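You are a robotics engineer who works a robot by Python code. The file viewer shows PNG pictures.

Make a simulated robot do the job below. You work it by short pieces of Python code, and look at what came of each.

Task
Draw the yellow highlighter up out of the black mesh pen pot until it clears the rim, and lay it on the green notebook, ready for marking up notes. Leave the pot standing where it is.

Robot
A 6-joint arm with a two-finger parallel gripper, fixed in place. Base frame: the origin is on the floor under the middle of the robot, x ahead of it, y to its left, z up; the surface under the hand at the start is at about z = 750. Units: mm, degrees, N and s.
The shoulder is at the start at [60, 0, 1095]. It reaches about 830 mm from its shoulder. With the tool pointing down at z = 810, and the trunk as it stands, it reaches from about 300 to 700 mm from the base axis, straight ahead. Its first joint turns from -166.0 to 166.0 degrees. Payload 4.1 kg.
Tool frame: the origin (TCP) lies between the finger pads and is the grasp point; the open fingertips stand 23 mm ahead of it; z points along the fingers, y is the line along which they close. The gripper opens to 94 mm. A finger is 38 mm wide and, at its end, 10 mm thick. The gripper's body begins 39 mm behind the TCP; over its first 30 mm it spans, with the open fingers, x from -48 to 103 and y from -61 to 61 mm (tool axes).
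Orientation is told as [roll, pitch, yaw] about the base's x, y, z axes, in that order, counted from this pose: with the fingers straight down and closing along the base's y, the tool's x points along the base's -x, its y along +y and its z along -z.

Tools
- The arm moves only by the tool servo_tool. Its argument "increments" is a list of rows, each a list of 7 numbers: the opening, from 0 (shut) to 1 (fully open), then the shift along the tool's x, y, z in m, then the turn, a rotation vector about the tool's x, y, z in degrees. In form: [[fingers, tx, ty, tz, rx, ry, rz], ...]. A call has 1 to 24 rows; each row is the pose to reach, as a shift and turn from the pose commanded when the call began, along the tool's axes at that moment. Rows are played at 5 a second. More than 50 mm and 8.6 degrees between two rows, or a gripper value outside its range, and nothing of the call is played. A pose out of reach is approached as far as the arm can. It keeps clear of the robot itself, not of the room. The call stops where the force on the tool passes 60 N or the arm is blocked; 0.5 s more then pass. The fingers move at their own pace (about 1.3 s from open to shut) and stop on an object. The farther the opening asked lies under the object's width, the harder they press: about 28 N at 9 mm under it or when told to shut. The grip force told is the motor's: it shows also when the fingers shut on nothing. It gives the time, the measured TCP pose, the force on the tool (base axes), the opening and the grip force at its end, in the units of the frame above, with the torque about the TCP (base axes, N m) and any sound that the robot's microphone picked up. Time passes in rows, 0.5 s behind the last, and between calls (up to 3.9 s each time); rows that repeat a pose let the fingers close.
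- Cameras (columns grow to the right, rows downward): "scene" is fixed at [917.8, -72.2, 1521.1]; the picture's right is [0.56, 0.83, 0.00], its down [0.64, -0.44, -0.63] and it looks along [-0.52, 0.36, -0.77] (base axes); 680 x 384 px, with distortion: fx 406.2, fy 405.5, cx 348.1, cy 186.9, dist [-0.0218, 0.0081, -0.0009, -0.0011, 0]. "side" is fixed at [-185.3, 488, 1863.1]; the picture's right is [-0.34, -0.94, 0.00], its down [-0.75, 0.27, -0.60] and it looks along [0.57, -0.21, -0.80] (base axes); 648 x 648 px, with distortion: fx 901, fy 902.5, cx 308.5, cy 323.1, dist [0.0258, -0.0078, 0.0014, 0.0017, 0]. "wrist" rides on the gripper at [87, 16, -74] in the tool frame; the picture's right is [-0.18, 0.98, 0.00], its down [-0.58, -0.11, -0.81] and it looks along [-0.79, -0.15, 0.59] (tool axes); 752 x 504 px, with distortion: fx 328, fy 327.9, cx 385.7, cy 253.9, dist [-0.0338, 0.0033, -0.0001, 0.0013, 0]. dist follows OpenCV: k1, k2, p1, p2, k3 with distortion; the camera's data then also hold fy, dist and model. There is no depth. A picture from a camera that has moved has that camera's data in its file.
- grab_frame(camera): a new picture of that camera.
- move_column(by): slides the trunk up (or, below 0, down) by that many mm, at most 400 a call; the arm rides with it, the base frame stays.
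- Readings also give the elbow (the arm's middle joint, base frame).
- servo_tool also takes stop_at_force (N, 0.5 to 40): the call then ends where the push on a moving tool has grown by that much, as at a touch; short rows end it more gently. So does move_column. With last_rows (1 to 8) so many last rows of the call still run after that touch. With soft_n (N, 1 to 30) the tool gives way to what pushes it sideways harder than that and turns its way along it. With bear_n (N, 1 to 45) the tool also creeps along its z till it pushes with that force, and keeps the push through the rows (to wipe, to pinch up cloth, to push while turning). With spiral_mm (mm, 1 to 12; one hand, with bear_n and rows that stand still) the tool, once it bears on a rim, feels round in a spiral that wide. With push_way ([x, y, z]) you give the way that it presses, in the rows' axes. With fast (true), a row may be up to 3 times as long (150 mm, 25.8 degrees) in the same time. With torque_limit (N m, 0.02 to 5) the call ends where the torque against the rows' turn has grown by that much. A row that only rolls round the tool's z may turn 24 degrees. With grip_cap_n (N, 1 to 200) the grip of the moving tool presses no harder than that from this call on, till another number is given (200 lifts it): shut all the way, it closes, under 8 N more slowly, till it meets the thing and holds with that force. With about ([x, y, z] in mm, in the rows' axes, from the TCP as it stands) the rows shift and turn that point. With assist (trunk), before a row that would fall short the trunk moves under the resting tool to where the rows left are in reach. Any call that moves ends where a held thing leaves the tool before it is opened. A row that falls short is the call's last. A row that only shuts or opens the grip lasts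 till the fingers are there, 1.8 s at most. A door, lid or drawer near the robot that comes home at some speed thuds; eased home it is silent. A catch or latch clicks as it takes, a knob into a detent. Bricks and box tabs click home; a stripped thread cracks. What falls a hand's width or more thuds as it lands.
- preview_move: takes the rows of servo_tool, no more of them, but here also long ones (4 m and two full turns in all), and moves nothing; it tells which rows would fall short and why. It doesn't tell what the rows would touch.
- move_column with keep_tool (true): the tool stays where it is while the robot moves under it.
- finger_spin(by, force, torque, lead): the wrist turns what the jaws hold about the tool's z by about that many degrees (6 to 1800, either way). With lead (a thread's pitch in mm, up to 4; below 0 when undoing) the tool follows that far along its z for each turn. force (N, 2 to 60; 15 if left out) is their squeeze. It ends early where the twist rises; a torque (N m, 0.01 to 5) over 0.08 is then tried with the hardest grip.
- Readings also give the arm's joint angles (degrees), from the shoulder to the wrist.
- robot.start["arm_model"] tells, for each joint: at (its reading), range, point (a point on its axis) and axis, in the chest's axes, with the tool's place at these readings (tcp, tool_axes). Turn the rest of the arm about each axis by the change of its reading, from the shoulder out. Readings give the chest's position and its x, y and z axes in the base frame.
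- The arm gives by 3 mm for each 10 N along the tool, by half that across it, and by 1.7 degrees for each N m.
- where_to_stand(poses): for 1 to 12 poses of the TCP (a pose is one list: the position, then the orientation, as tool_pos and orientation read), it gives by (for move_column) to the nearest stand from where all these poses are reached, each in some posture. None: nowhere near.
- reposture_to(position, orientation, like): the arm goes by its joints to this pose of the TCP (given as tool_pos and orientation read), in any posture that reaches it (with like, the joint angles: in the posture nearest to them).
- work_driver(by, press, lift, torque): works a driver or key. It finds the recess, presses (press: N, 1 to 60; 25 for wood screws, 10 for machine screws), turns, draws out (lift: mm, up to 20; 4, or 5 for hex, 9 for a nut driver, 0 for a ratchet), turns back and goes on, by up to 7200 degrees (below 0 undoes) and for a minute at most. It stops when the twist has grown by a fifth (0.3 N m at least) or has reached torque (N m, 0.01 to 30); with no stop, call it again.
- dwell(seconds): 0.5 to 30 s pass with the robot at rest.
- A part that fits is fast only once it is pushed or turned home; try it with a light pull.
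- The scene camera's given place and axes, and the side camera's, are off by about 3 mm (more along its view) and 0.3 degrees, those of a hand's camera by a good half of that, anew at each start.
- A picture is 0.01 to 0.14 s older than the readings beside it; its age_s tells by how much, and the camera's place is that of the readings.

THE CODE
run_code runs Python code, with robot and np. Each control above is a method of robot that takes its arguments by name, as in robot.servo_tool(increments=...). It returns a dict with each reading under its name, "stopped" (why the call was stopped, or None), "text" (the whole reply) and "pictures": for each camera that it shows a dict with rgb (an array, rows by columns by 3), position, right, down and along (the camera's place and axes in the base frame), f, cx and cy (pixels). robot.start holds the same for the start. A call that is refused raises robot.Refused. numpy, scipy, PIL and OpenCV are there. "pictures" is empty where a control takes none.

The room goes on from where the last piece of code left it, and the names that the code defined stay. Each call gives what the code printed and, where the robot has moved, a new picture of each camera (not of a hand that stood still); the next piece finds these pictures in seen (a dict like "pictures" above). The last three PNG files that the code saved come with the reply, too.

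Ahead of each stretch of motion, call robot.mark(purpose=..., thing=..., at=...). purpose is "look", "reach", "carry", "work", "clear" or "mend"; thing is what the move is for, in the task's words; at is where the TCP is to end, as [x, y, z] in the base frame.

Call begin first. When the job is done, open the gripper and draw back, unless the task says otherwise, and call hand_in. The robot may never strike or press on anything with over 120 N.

Request:
begin()

```text
The code runs in /workdir/runs/start0.
time: 0.0
tool_pos: [481.6, 116.8, 1080.0]
orientation: [0.0, 0.1, 0.0]
contact_force: [-0.3, 0.1, 0.0]
torque: [-0.03, -0.02, 0.0]
grip_width: 93.8
gripper_force: 0.0
joint angles: [-15.6, 16.6, 0.0, 101.5, 0.0, 61.9, 15.6]
elbow: [179.4, 35.4, 1380.3]
trunk travel left (down, up): [-525.0, 65.0]
chest position: [0.3, 0.9, 1094.2]
chest axes: [[1.0, 0.0, 0.0], [0.0, 1.0, -0.0001], [0.0, 0.0001, 1.0]]
at 0 s; pictures: scene, wrist, side
```

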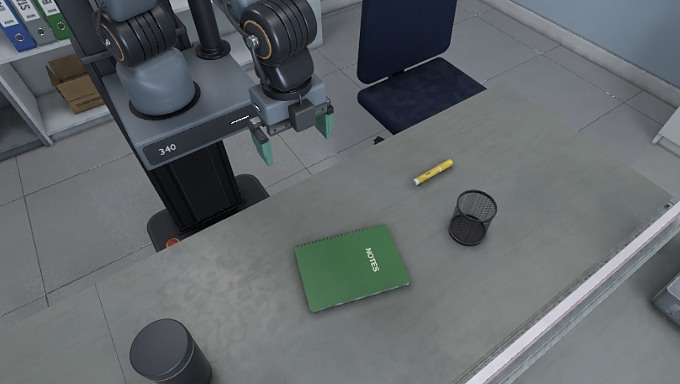

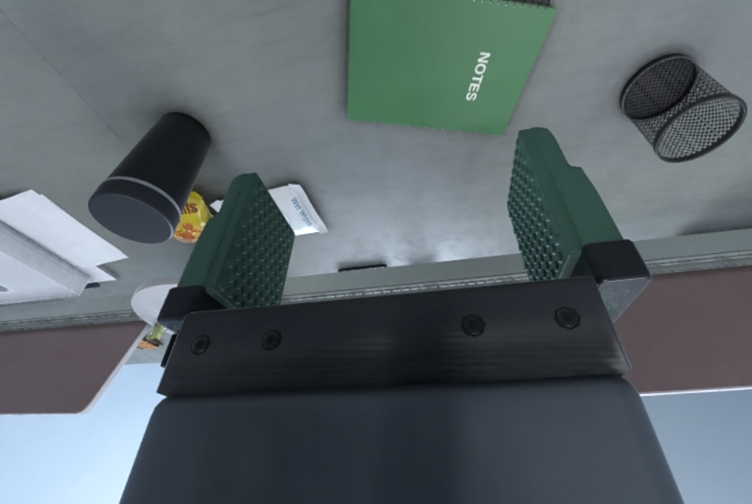

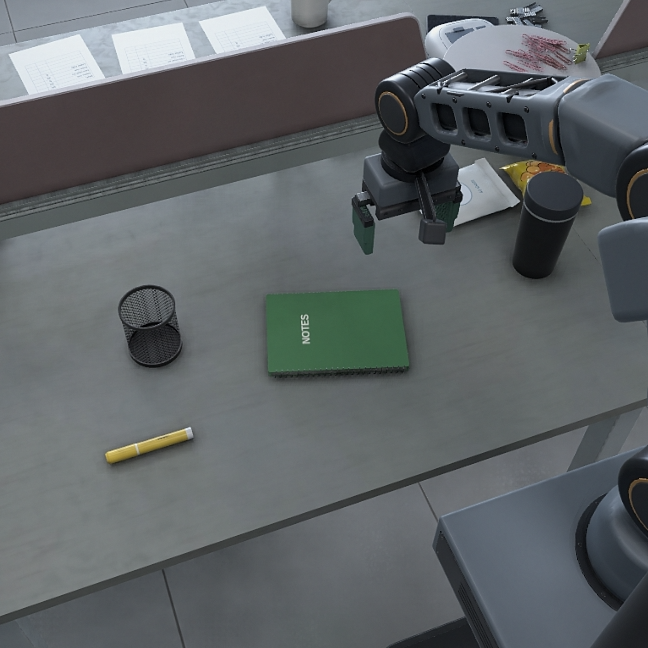

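```python
from PIL import Image
import cv2
P=robot.start['pictures']
print(robot.start.keys())
for k,v in P.items():
    print(k,{a:b for a,b in v.items() if a!='rgb'})
def crop(img,box,s,name):
    im=Image.fromarray(img).crop(box); im=im.resize((im.width*s,im.height*s),Image.BICUBIC); im.save(name)
crop(P['side']['rgb'],(80,265,240,485),5,'a.png')
crop(P['scene']['rgb'],(395,140,525,260),8,'b.png')
crop(P['wrist']['rgb'],(600,30,752,180),6,'c.png')
print(robot.start['arm_model'])
```

```text
dict_keys(['stopped', 'text', 'time', 'tool_pos', 'orientation', 'contact_force', 'torque', 'grip_width', 'gripper_force', 'joint angles', 'elbow', 'trunk travel left (down, up)', 'chest position', 'chest axes', 'pictures', 'arm_model'])
scene {'position': array([ 917.8,  -72.2, 1521.1]), 'right': array([0.5622, 0.827 , 0.    ]), 'down': array([ 0.64  , -0.4351, -0.6333]), 'along': array([-0.5237,  0.3561, -0.7739]), 'f': 406.2, 'cx': 348.1, 'cy': 186.9, 'fy': 405.5, 'dist': array([-0.0218,  0.0081, -0.0009, -0.0011,  0.    ]), 'model': 'radial', 'age_s': 0.093}
wrist {'position': array([ 396.7,  133.3, 1154.5]), 'right': array([ 1.837e-01,  9.830e-01, -7.000e-04]), 'down': array([ 0.5813, -0.1081,  0.8065]), 'along': array([ 0.7927, -0.1485, -0.5913]), 'f': 328.0, 'cx': 385.7, 'cy': 253.9, 'fy': 327.9, 'dist': array([-0.0338,  0.0033, -0.0001,  0.0013,  0.    ]), 'model': 'radial', 'age_s': 0.042}
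side {'position': array([-185.3,  488. , 1863.1]), 'right': array([-0.3401, -0.9404,  0.    ]), 'down': array([-0.7493,  0.271 , -0.6043]), 'along': array([ 0.5682, -0.2055, -0.7968]), 'f': 901.0, 'cx': 308.5, 'cy': 323.1, 'fy': 902.5, 'dist': array([ 0.0258, -0.0078,  0.0014,  0.0017,  0.    ]), 'model': 'radial', 'age_s': 0.114}
{'at': [-15.55, 16.56, 0.0, 101.5, -0.01, 61.94, 15.55], 'range': [[-164.0, 164.0], [-84.0, 118.0], [0.0, 0.0], [2.0, 147.0], [-164.0, 164.0], [-115.0, 115.0], [-172.0, 172.0]], 'point': [[60.0, -0.1, -160.8], [60.0, -0.1, 0.1], [85.7, 7.1, 89.8], [179.2, 33.1, 289.0], [287.2, 63.1, 270.2], [482.0, 117.3, 162.5], [482.0, 117.3, 92.5]], 'axis': [[0.0, 0.0001, -1.0], [-0.2681, 0.9634, 0.0001], [0.0, 0.0, 0.0], [-0.2681, 0.9634, 0.0001], [0.8501, 0.2367, -0.4704], [-0.2682, 0.9634, 0.0], [0.0, 0.0, -1.0]], 'slides': [False, False, False, False, False, False, False], 'tcp': [482.0, 117.3, -14.5], 'tool_axes': [[-1.0, -0.0001, 0.0], [-0.0001, 1.0, 0.0], [0.0, 0.0, -1.0]]}
at 0 s; pictures: a.png, b.png, c.png
```

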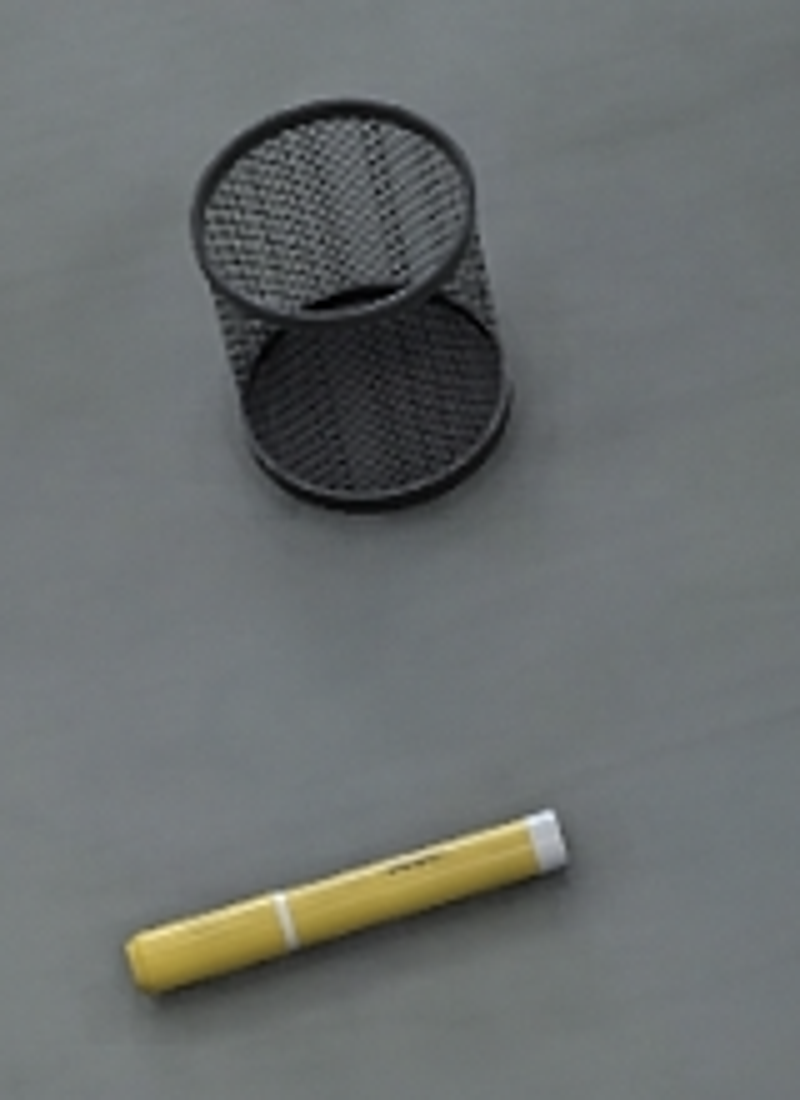

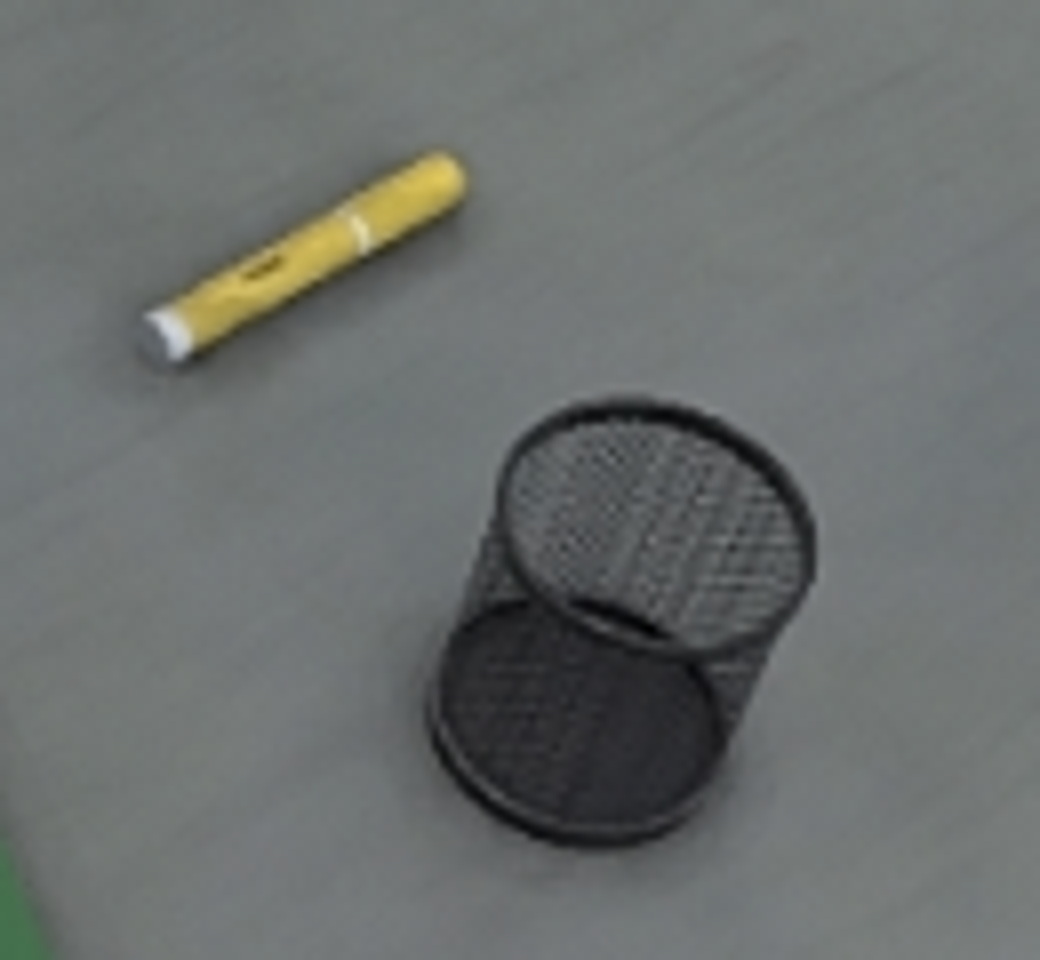

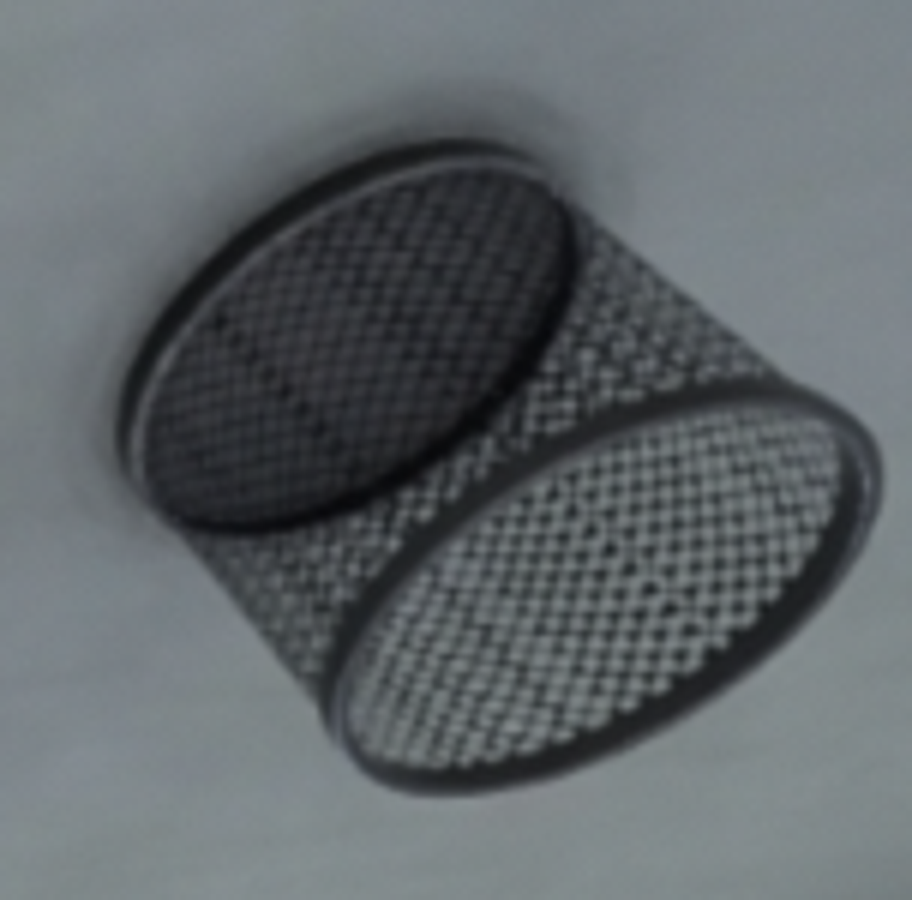

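```python
def ray(c,uv):
    K=np.array([[c['f'],0,c['cx']],[0,c['fy'],c['cy']],[0,0,1.]])
    p=cv2.undistortPoints(np.array([[uv]],float),K,np.array(c['dist'],float))[0,0]
    d=p[0]*np.array(c['right'])+p[1]*np.array(c['down'])+np.array(c['along'])
    return np.array(c['position'],float),d/np.linalg.norm(d)
def onz(c,uv,z):
    o,d=ray(c,uv); return o+d*(z-o[2])/d[2]
def tri(*obs):
    A=np.zeros((3,3));b=np.zeros(3);rs=[ray(c,uv) for c,uv in obs]
    for o,d in rs:
        M=np.eye(3)-np.outer(d,d);A+=M;b+=M@o
    x=np.linalg.solve(A,b)
    return x.round(1),[round(float(np.linalg.norm(np.cross(x-o,d))),1) for o,d in rs]
def proj(c,X):
    X=np.atleast_2d(np.array(X,float))-c['position']
    Xc=np.stack([X@c['right'],X@c['down'],X@c['along']],1)
    K=np.array([[c['f'],0,c['cx']],[0,c['fy'],c['cy']],[0,0,1.]])
    return cv2.projectPoints(Xc,np.zeros(3),np.zeros(3),K,np.array(c['dist'],float))[0][:,0]
sd=lambda x,y:(80+x/5-.5,265+y/5-.5)
sc=lambda x,y:(395+x/8-.5,140+y/8-.5)
S,C,W=P['side'],P['scene'],P['wrist']
print('cap end',tri((S,sd(135,965)),(C,sc(455,172))))
print('white end',tri((S,sd(560,838)),(C,sc(158,342))))
print('ring',tri((S,sd(287,920)),(C,sc(355,228))))
print('pot top',tri((S,sd(333,212)),(C,sc(657,528))))
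print('pot bot',tri((S,sd(377,400)),(C,sc(582,722))))
crop(S['rgb'],(250,275,425,390),6,'a.png')
crop(C['rgb'],(280,210,425,325),7,'b.png')
crop(W['rgb'],(330,0,570,150),4,'c.png')
```

```text
cap end (array([479.4, 545.2, 758.5]), [0.8, 0.8])
white end (array([479.2, 423.2, 755.6]), [0.3, 0.3])
ring (array([479.1, 502.6, 758. ]), [0.8, 0.8])
pot top (array([650.6, 434.7, 841.2]), [0.2, 0.2])
pot bot (array([651. , 435.2, 748.9]), [0.6, 0.6])
at 0 s; pictures: a.png, b.png, c.png
```

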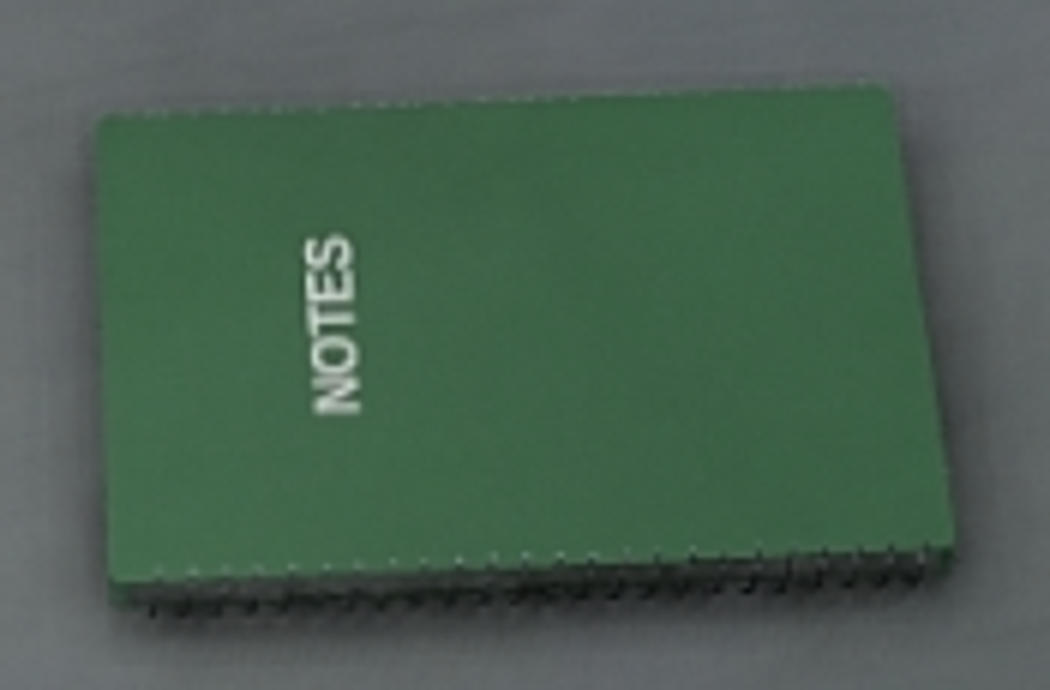

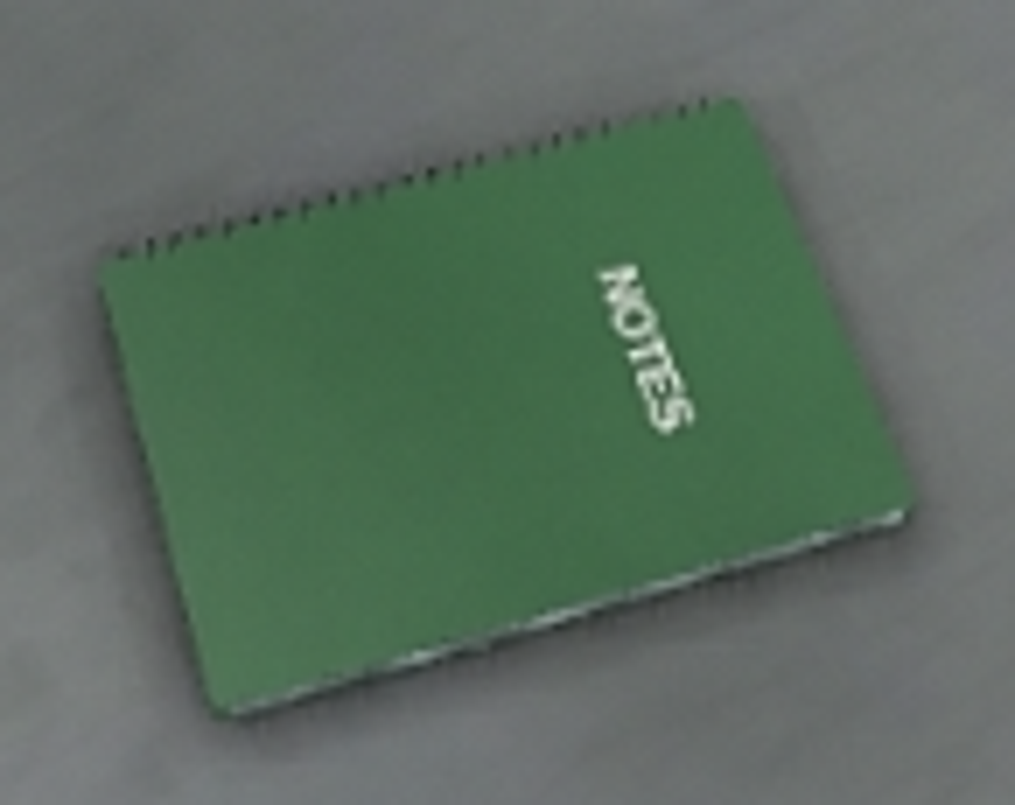

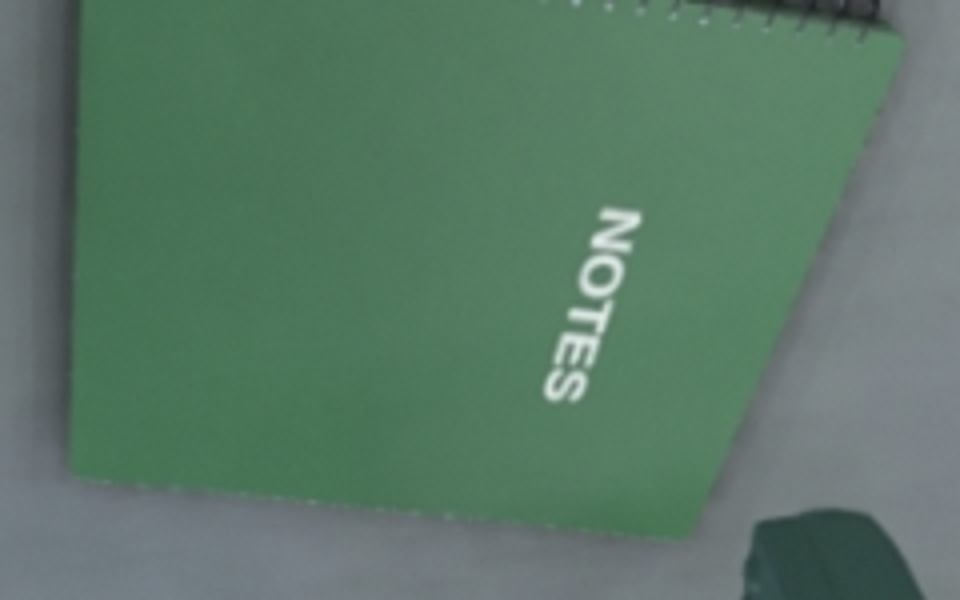

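```python
s2=lambda x,y:(250+x/6-.5,275+y/6-.5)
c2=lambda x,y:(280+x/7-.5,210+y/7-.5)
w2=lambda x,y:(330+x/4-.5,y/4-.5)
cs=[tri((S,s2(95,117)),(C,c2(920,503)),(W,w2(690,543))),
tri((S,s2(893,85)),(C,c2(213,720)),(W,w2(68,478))),
tri((S,s2(957,546)),(C,c2(95,262))),
tri((S,s2(108,583)),(C,c2(738,93)),(W,w2(908,35)))]
for c in cs: print(c)
print(np.mean([c[0] for c in cs],0))
print('N',tri((S,s2(337,398)),(C,c2(618,279)),(W,w2(618,228))))
print('S',tri((S,s2(328,251)),(C,c2(671,418)),(W,w2(565,386))))
# width of pen
print(onz(S,sd(280,893),757),onz(S,sd(297,948),757))
o,d=ray(S,sd(287,920)); print(np.linalg.norm(np.array([479,502,757])-o)*np.hypot(17,55)/5/901)
for yaw in (90,-90):
    print(yaw,robot.where_to_stand(poses=[[479,484,775,0,0,yaw],[479,484,880,0,0,yaw],[540,170,790,0,0,yaw]]))
```

```text
(array([682.1, 244.2, 758.6]), [3.7, 1.6, 4.3])
(array([621.4,  41.2, 757.3]), [4.2, 1.3, 3.8])
(array([475.8,  87.7, 759.6]), [2.6, 2.6])
(array([539. , 287.1, 759.2]), [3.7, 2.8, 4.8])
[579.575 165.05  758.675]
N (array([573. , 215. , 760.2]), [4.0, 2.2, 4.6])
S (array([618.9, 201.1, 758.1]), [3.7, 1.8, 3.9])
[488.18364092 501.78065039 757.        ] [469.58406906 501.3365116  757.        ]
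16.488523009445814
90 {'stopped': None, 'text': 'by: None', 'by': None, 'pictures': {}}
-90 {'stopped': None, 'text': 'by: None', 'by': None, 'pictures': {}}
at 0 s; pictures: scene, wrist, side
```

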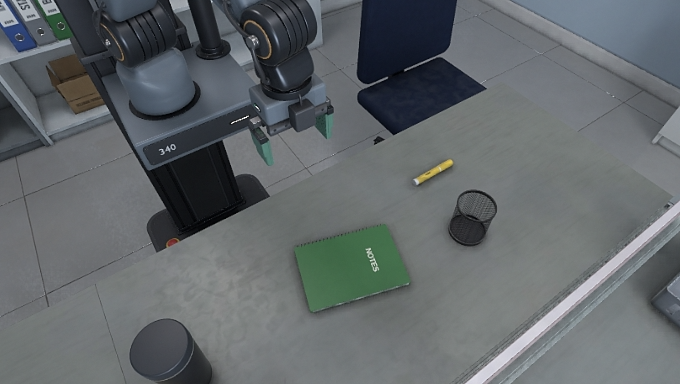

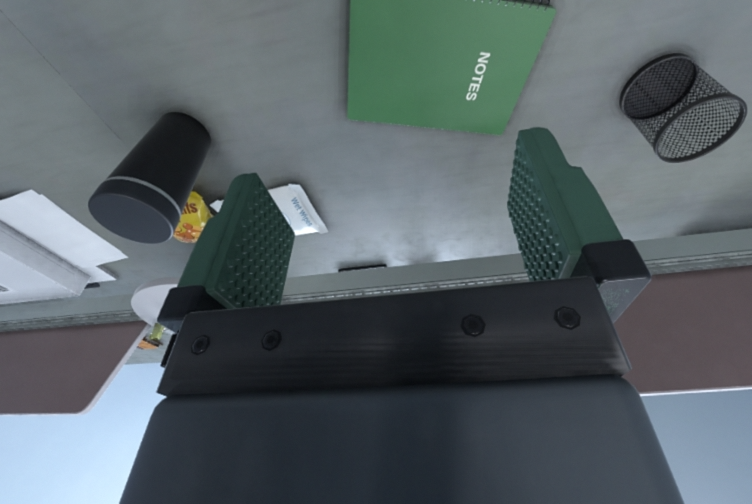

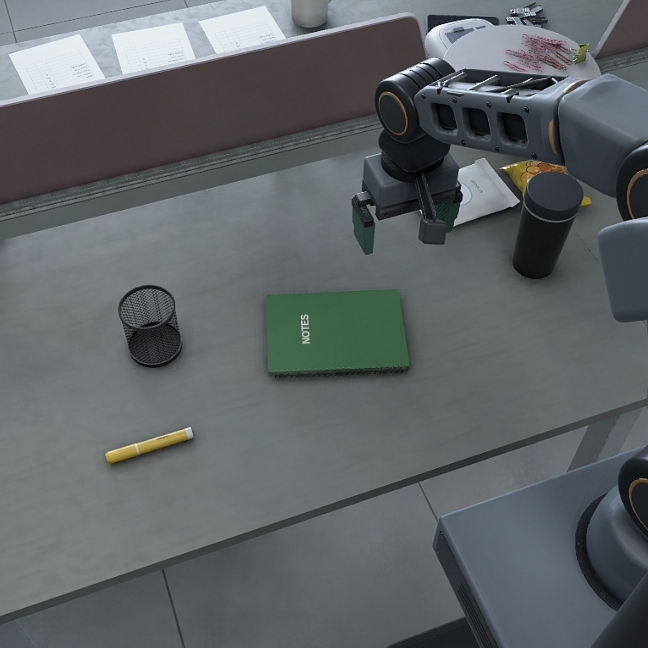

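```python
from scipy.spatial.transform import Rotation as Rot
R0=np.diag([-1.,1,-1])
def Rof(o): return Rot.from_euler('xyz',o,degrees=True).as_matrix()@R0
def oof(R): return Rot.from_matrix(R@R0.T).as_euler('xyz',degrees=True)
for y in (484,475,465):
  for tilt in (0,5,10,15,20):
    R=Rot.from_euler('x',tilt,degrees=True).as_matrix()@Rof([0,0,90])
    o=list(oof(R).round(2))
    out=[robot.where_to_stand(poses=[[479,y,z]+o for z in zs])['by'] for zs in ([773],[773,830],[773,870])]
    print(y,tilt,o,R[:,2].round(2),out)
```

```text
484 0 [np.float64(0.0), np.float64(0.0), np.float64(90.0)] [ 0.  0. -1.] [None, None, None]
484 5 [np.float64(0.0), np.float64(-5.0), np.float64(90.0)] [ 0.    0.09 -1.  ] [None, None, None]
484 10 [np.float64(0.0), np.float64(-10.0), np.float64(90.0)] [ 0.    0.17 -0.98] [-100.0, -100.0, -100.0]
484 15 [np.float64(0.0), np.float64(-15.0), np.float64(90.0)] [ 0.    0.26 -0.97] [-100.0, -100.0, -100.0]
484 20 [np.float64(0.0), np.float64(-20.0), np.float64(90.0)] [ 0.    0.34 -0.94] [-100.0, -100.0, -100.0]
475 0 [np.float64(0.0), np.float64(0.0), np.float64(90.0)] [ 0.  0. -1.] [None, None, None]
475 5 [np.float64(0.0), np.float64(-5.0), np.float64(90.0)] [ 0.    0.09 -1.  ] [None, None, None]
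475 10 [np.float64(0.0), np.float64(-10.0), np.float64(90.0)] [ 0.    0.17 -0.98] [-100.0, -100.0, -100.0]
475 15 [np.float64(0.0), np.float64(-15.0), np.float64(90.0)] [ 0.    0.26 -0.97] [-100.0, -100.0, -100.0]
475 20 [np.float64(0.0), np.float64(-20.0), np.float64(90.0)] [ 0.    0.34 -0.94] [-100.0, -100.0, -100.0]
465 0 [np.float64(0.0), np.float64(0.0), np.float64(90.0)] [ 0.  0. -1.] [None, None, None]
465 5 [np.float64(0.0), np.float64(-5.0), np.float64(90.0)] [ 0.    0.09 -1.  ] [-100.0, -100.0, -100.0]
465 10 [np.float64(0.0), np.float64(-10.0), np.float64(90.0)] [ 0.    0.17 -0.98] [-100.0, -100.0, -100.0]
465 15 [np.float64(0.0), np.float64(-15.0), np.float64(90.0)] [ 0.    0.26 -0.97] [-100.0, -100.0, -100.0]
465 20 [np.float64(0.0), np.float64(-20.0), np.float64(90.0)] [ 0.    0.34 -0.94] [-100.0, -100.0, -100.0]
at 0 s; pictures: scene, wrist, side
```

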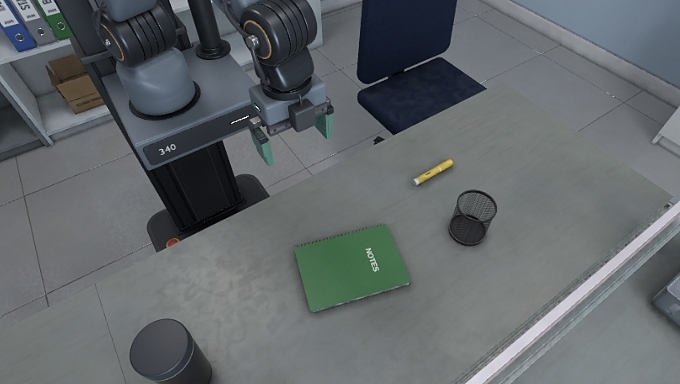

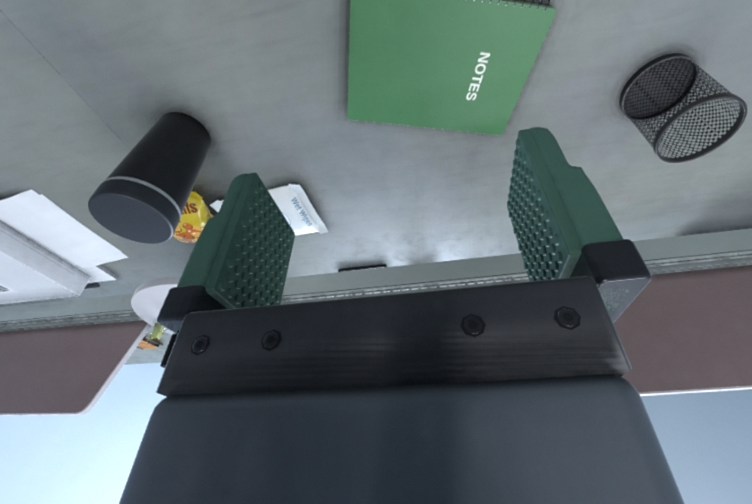

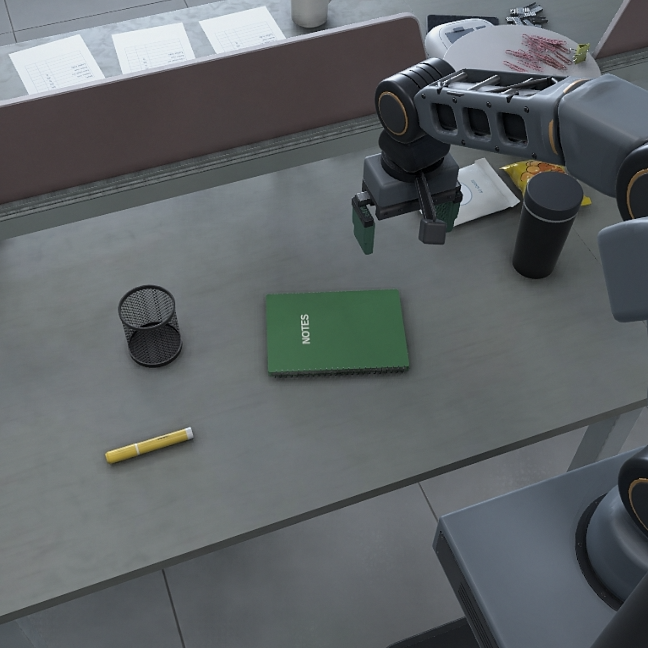

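```python
from scipy.spatial.transform import Slerp
def Rt(tilt,yaw=90): return Rot.from_euler('z',yaw-90,degrees=True).as_matrix()@Rot.from_euler('x',tilt,degrees=True).as_matrix()@Rof([0,0,90])
def rows_from(p0,Rc,poses):
    out=[]
    for g,p,R in poses:
        t=Rc.T@(np.array(p,float)-p0)/1000
        rv=Rot.from_matrix(Rc.T@R).as_rotvec(degrees=True)
        out.append([float(g)]+[float(a) for a in t]+[float(a) for a in rv])
    return out
p0=np.array(robot.start['tool_pos'],float);Rc=Rof(robot.start['orientation'])
for tilt in (0,5,8,10,15):
    R=Rt(tilt)
    r=robot.preview_move(increments=rows_from(p0,Rc,[(.5,[479,470,850],R),(.5,[479,480,800],R),(.5,[479,482,776],R)]))
    print(tilt,r['text'])
print(onz(S,(300,519),750),onz(S,(600,414),750),onz(S,(50,600),750))
```

```text
0 would fall short: row 3 (row 3: the arm is stretched; short by 5.0 mm and 0.0 degrees; the last pose is in reach with the trunk moved by -50.0 mm; with assist the robot looks for a place from which the rows are in reach)
5 every row is in reach
8 every row is in reach
10 every row is in reach
15 every row is in reach
[305.58302543 322.58112792 750.        ] [ 312.82692013 -136.70874993  750.        ] [310.07058116 653.83924221 750.        ]
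at 0 s; pictures: scene, wrist, side
```

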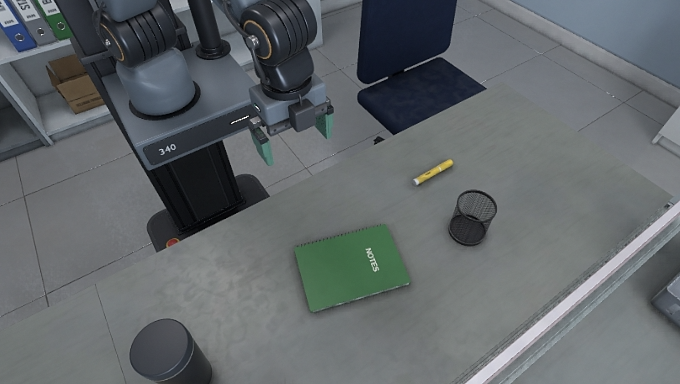

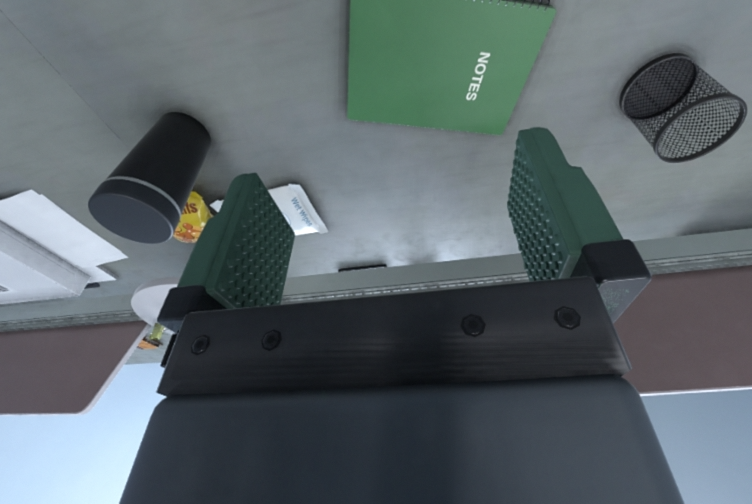

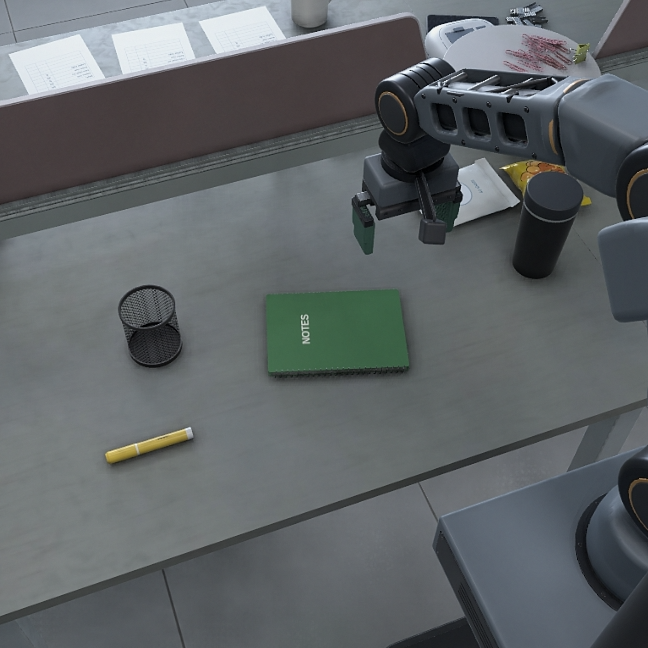

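```python
cmd_p=np.array(robot.start['tool_pos'],float);cmd_R=Rof(robot.start['orientation'])
def go(poses,**kw):
    global cmd_p,cmd_R
    rows=rows_from(cmd_p,cmd_R,poses)
    r=robot.servo_tool(increments=rows,**kw)
    if r['stopped']: cmd_p=np.array(r['tool_pos'],float);cmd_R=Rof(r['orientation'])
    else: cmd_p=np.array(poses[-1][1],float);cmd_R=poses[-1][2]
    print(r['text']); return r
def bez(pts,R1,g0,g1,n,rot=(0,1)):
    pts=[np.array(p,float) for p in pts]
    def B(t):
        q=pts
        while len(q)>1: q=[(1-t)*a+t*b for a,b in zip(q[:-1],q[1:])]
        return q[0]
    ts=np.linspace(0,1,400);Q=np.array([B(t) for t in ts]);L=np.r_[0,np.cumsum(np.linalg.norm(np.diff(Q,axis=0),axis=1))]
    sl=Slerp([0,1],Rot.from_matrix([cmd_R,R1]))
    v=np.minimum(1,np.minimum(np.arange(1,n+1),np.arange(n,0,-1))/3.);s=np.cumsum(v)/v.sum()
    out=[]
    for u in s:
        u=min(u,1.)
        w=float(np.clip((u-rot[0])/(rot[1]-rot[0]),0,1))
        out.append((g0+(g1-g0)*u,B(np.interp(u*L[-1],L,ts)),sl(w).as_matrix()))
    return out
RG=Rt(8)
pre=np.array([479,473,828.])
path=bez([cmd_p,[480,330,1010],[479,462,910],pre],RG,1,.5,15)
rr=np.array(rows_from(cmd_p,cmd_R,path))
print(np.linalg.norm(np.diff(rr[:,1:4],axis=0),axis=1).max(),np.linalg.norm(np.diff(rr[:,4:],axis=0),axis=1).max())
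pv=robot.preview_move(increments=rr.tolist())['text'];print(pv)
if 'every row' in pv:
    robot.mark(purpose='reach',thing='yellow highlighter',at=[479,480,777])
    r=go(path)
```

```text
0.03480860777301668 6.945061718394873
every row is in reach
time: 3.5
tool_pos: [480.3, 472.5, 828.7]
orientation: [-0.2, -7.8, 90.2]
contact_force: [0.1, -0.2, -0.1]
torque: [0.0, 0.0, 0.0]
grip_width: 46.8
gripper_force: 0.1
joint angles: [-46.9, 73.4, 0.0, 48.4, 6.6, 52.4, -47.0]
elbow: [272.4, 226.5, 1150.5]
joints allow a turn about the tool's z of: [220.0, -120.0]
trunk travel left (down, up): [-525.0, 65.0]
chest position: [0.3, 1.1, 1094.2]
chest axes: [[1.0, 0.0, 0.0], [0.0, 1.0, -0.0003], [0.0, 0.0003, 1.0]]
at 4 s; pictures: scene, wrist, side
```

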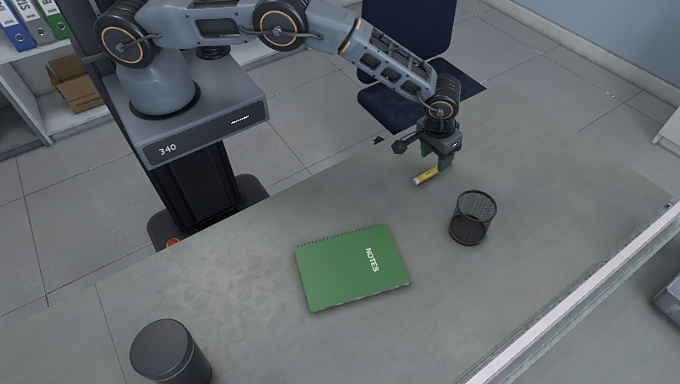

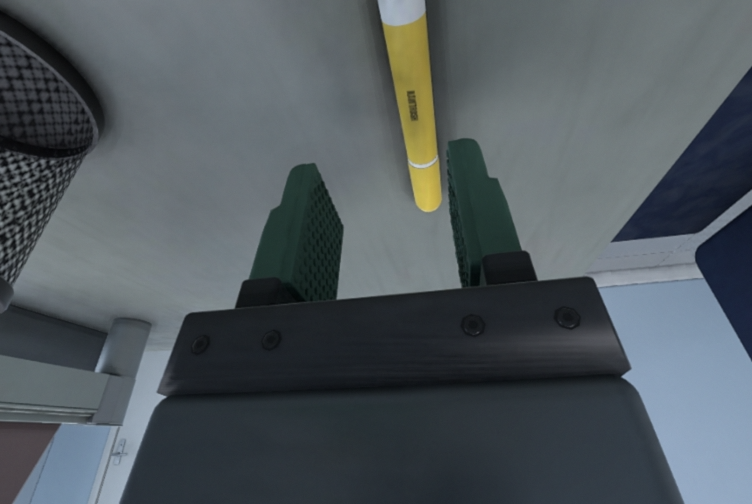

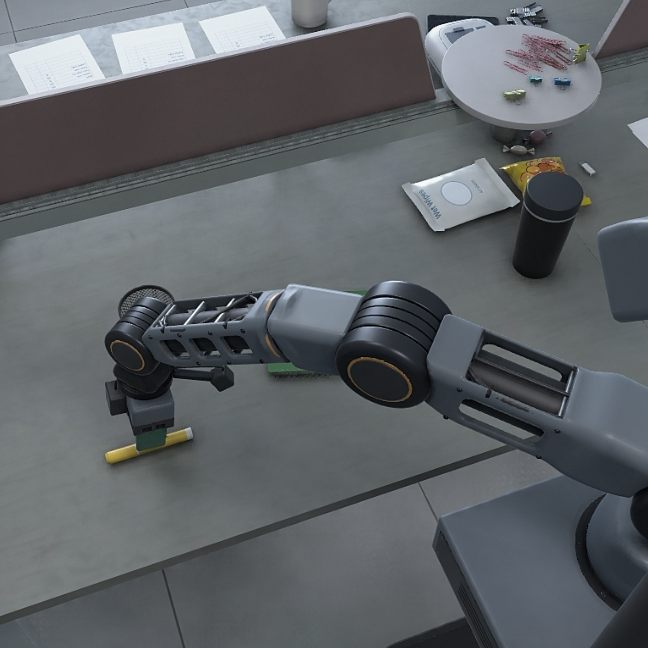

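```python
W1=seen['wrist']
crop(W1['rgb'],(340,0,500,230),5,'a.png')
im=W1['rgb'].astype(int)
m=(im[...,0]-im[...,2]>45)&(im[...,0]>110)
for v in (32,50,80,130,150,180,195):
    xs=np.where(m[v])[0]; a,b=xs.min()-.5,xs.max()+.5
    o,d1=ray(W1,(a,v));o,d2=ray(W1,(b,v))
    c=onz(W1,((a+b)/2,v),758.2)
    ax=np.array([0,1,0.]);f=lambda d:(d-ax*(d@ax))/np.linalg.norm(d-ax*(d@ax))
    ang=np.arccos(f(d1)@f(d2));D=np.linalg.norm((c-o)[[0,2]])
    print(v,a,b,c.round(1),'diam',round(2*D*np.sin(ang/2),1))
print('ring top',tri((W1,(423,165)),(S,sd(283,910)),(C,sc(355,222))))
print(W1['position'])
```

```text
32 383.5 426.5 [467.1 444.3 758.2] diam 15.5
50 387.5 427.5 [467.  451.  758.2] diam 15.1
80 393.5 430.5 [466.7 463.8 758.2] diam 15.2
130 402.5 434.5 [466.4 490.4 758.2] diam 15.3
150 406.5 436.5 [466.1 503.7 758.2] diam 15.4
180 410.5 439.5 [466.  527.4 758.2] diam 16.6
195 413.5 440.5 [465.9 541.5 758.2] diam 16.4
ring top (array([474.1, 503.4, 765.1]), [8.5, 3.4, 6.5])
[464.8 378.1 886.7]
at 4 s; pictures: a.png
```

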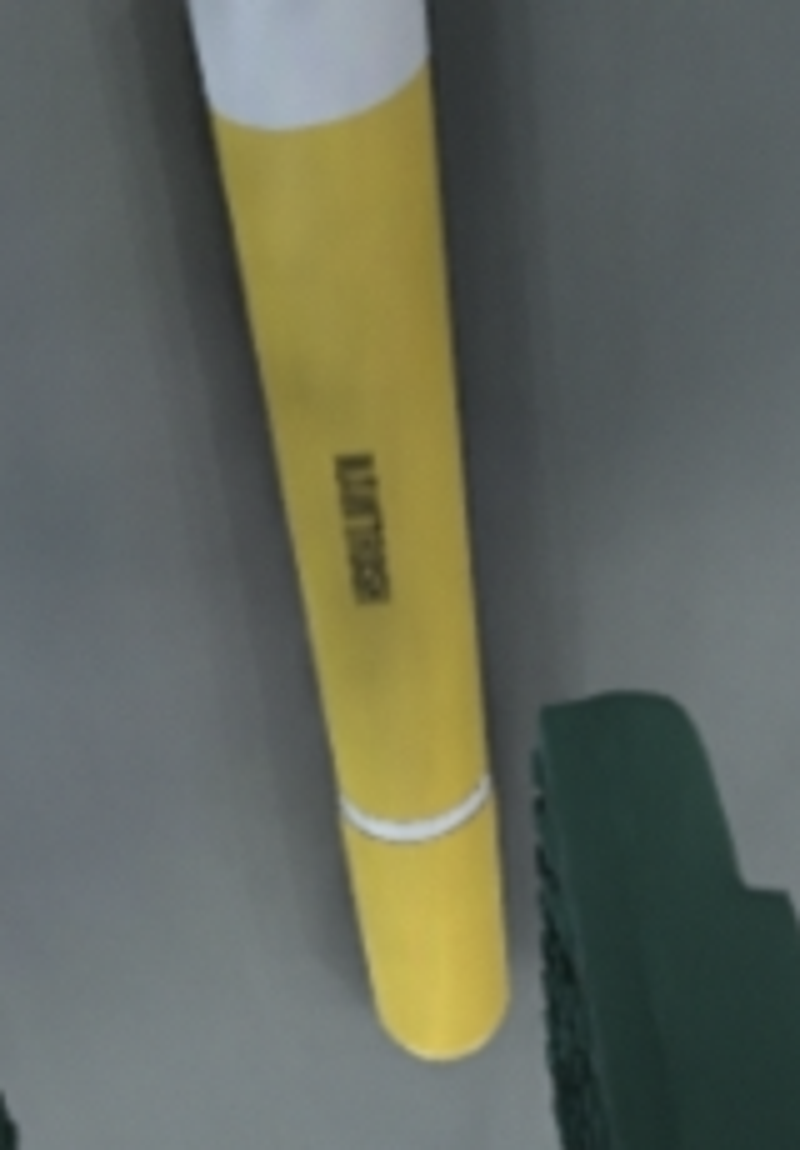

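```python
from PIL import ImageDraw
def overlay(c,box,s,name,r,extra=[]):
    im=Image.fromarray(c['rgb']).crop(box);im=im.resize((im.width*s,im.height*s),Image.BICUBIC);d=ImageDraw.Draw(im)
    p=np.array(r['tool_pos']);R=Rof(r['orientation']);w=r['grip_width']/2
    T=lambda X:[((u+.5-box[0])*s,(v+.5-box[1])*s) for u,v in proj(c,X)]
    for sg in (1,-1):
        for yy,col in ((w,'red'),(w+10,'cyan')):
            X=[p+R@np.array(q) for q in ([19,sg*yy,-15],[19,sg*yy,23],[-19,sg*yy,23],[-19,sg*yy,-15])]
            d.line(T(X),fill=col,width=1)
    for X in extra: d.line(T(X),fill='magenta',width=1)
    im.save(name)
ex=[[[466.5,423,758],[466,545,758]]]
overlay(W1,(230,100,540,320),3,'a.png',r,ex)
overlay(seen['side'],(90,370,210,480),8,'b.png',r,ex)
overlay(seen['scene'],(385,110,475,200),10,'c.png',r,ex)
```

```text
at 4 s; pictures: a.png, b.png, c.png
```

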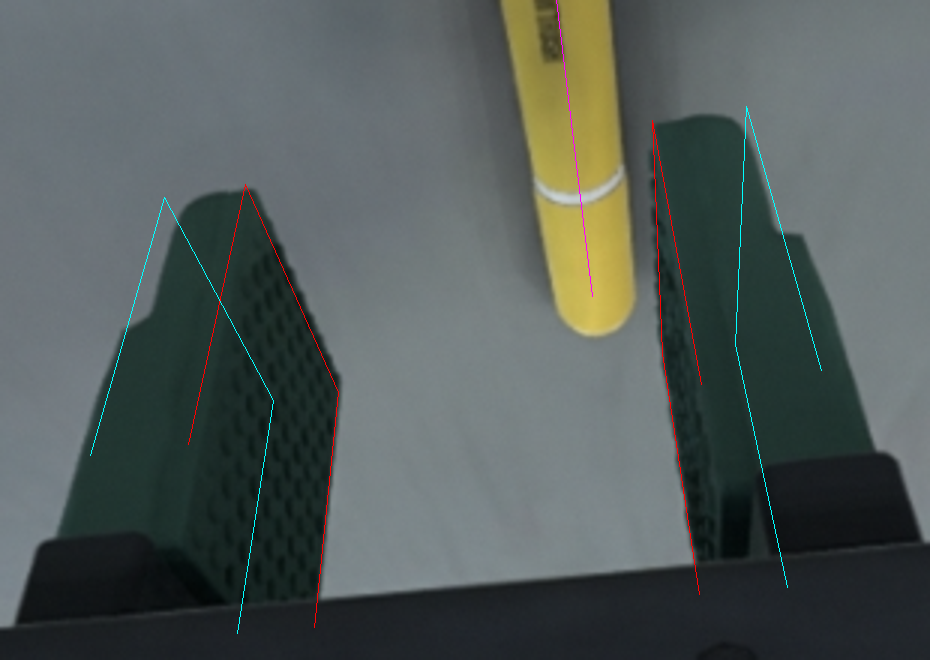

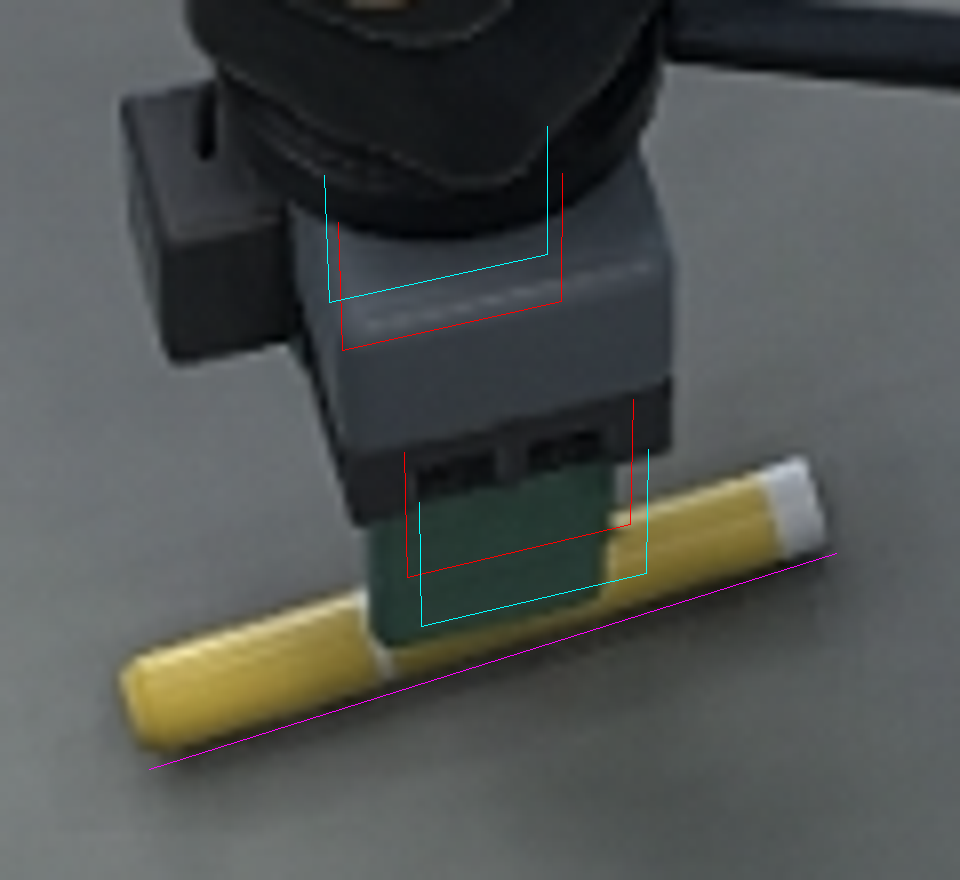

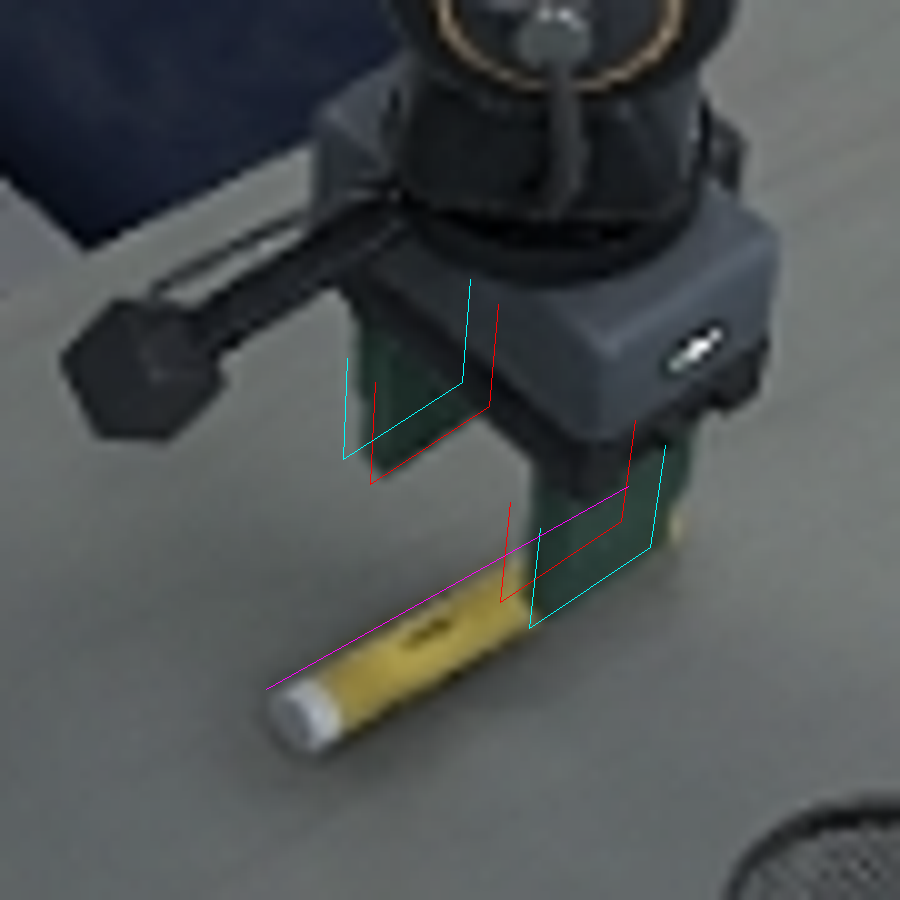

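```python
for nm,obs in {'c1':((S,s2(95,117)),(C,c2(920,503)),(W,w2(690,543))),'c2':((S,s2(893,85)),(C,c2(213,720)),(W,w2(68,478))),'N':((S,s2(337,398)),(C,c2(618,279)),(W,w2(618,228))),'S':((S,s2(328,251)),(C,c2(671,418)),(W,w2(565,386)))}.items():
    print(nm,[onz(c,uv,760).round(1) for c,uv in obs],tri(*obs[:2]))
print('edge wrist',onz(W1,(750,67),750),onz(W1,(612,240),750))
print('edge scene',onz(C,(200,229),750),onz(C,(330,167),750),onz(C,(480,92),750))
def circ(cx,cy,z,rad): 
    a=np.linspace(0,2*np.pi,80);return np.stack([cx+rad*np.cos(a),cy+rad*np.sin(a),z+0*a],1)
ex=[circ(651,435,750,40),circ(651,435,843,40)]
W2=robot.grab_frame(camera='wrist')['pictures']['wrist']
print(W2['position'],W2['along'],W1['along'])
overlay(W2,(0,0,752,504),2,'a.png',r,ex+[[[479,423,758],[479,545,758]]])
overlay(W,(600,30,752,180),5,'b.png',robot.start,ex)
overlay(S,(100,270,200,380),7,'c.png',robot.start,ex)
```

```text
c1 [array([678.5, 247.9, 760. ]), array([680.8, 243.8, 760. ]), array([684.6, 241. , 760. ])] (array([680.3, 246.3, 756.7]), [1.2, 1.2])
c2 [array([617.2,  46.7, 760. ]), array([621.3,  40.2, 760. ]), array([622.7,  38.5, 760. ])] (array([620.2,  42.8, 754.8]), [2.0, 2.0])
N [array([571.2, 219. , 760. ]), array([570.5, 215.2, 760. ]), array([576.3, 211.8, 760. ])] (array([570.8, 217.2, 759.1]), [1.8, 1.8])
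S [array([615.9, 205.3, 760. ]), array([617.8, 200.3, 760. ]), array([620.6, 197.8, 760. ])] (array([617.3, 203.1, 756.8]), [1.7, 1.7])
edge wrist [317.44075991 489.12164834 750.        ] [316.33895085 642.83610392 750.        ]
edge scene [309.66480774 -64.25096462 750.        ] [315.56889842 281.37013809 750.        ] [312.73785758 825.49282918 750.        ]
[464.8 378.  887. ] [ 0.1491  0.8661 -0.477 ] [ 0.1476  0.8662 -0.4773]
at 4 s; pictures: a.png, b.png, c.png
```

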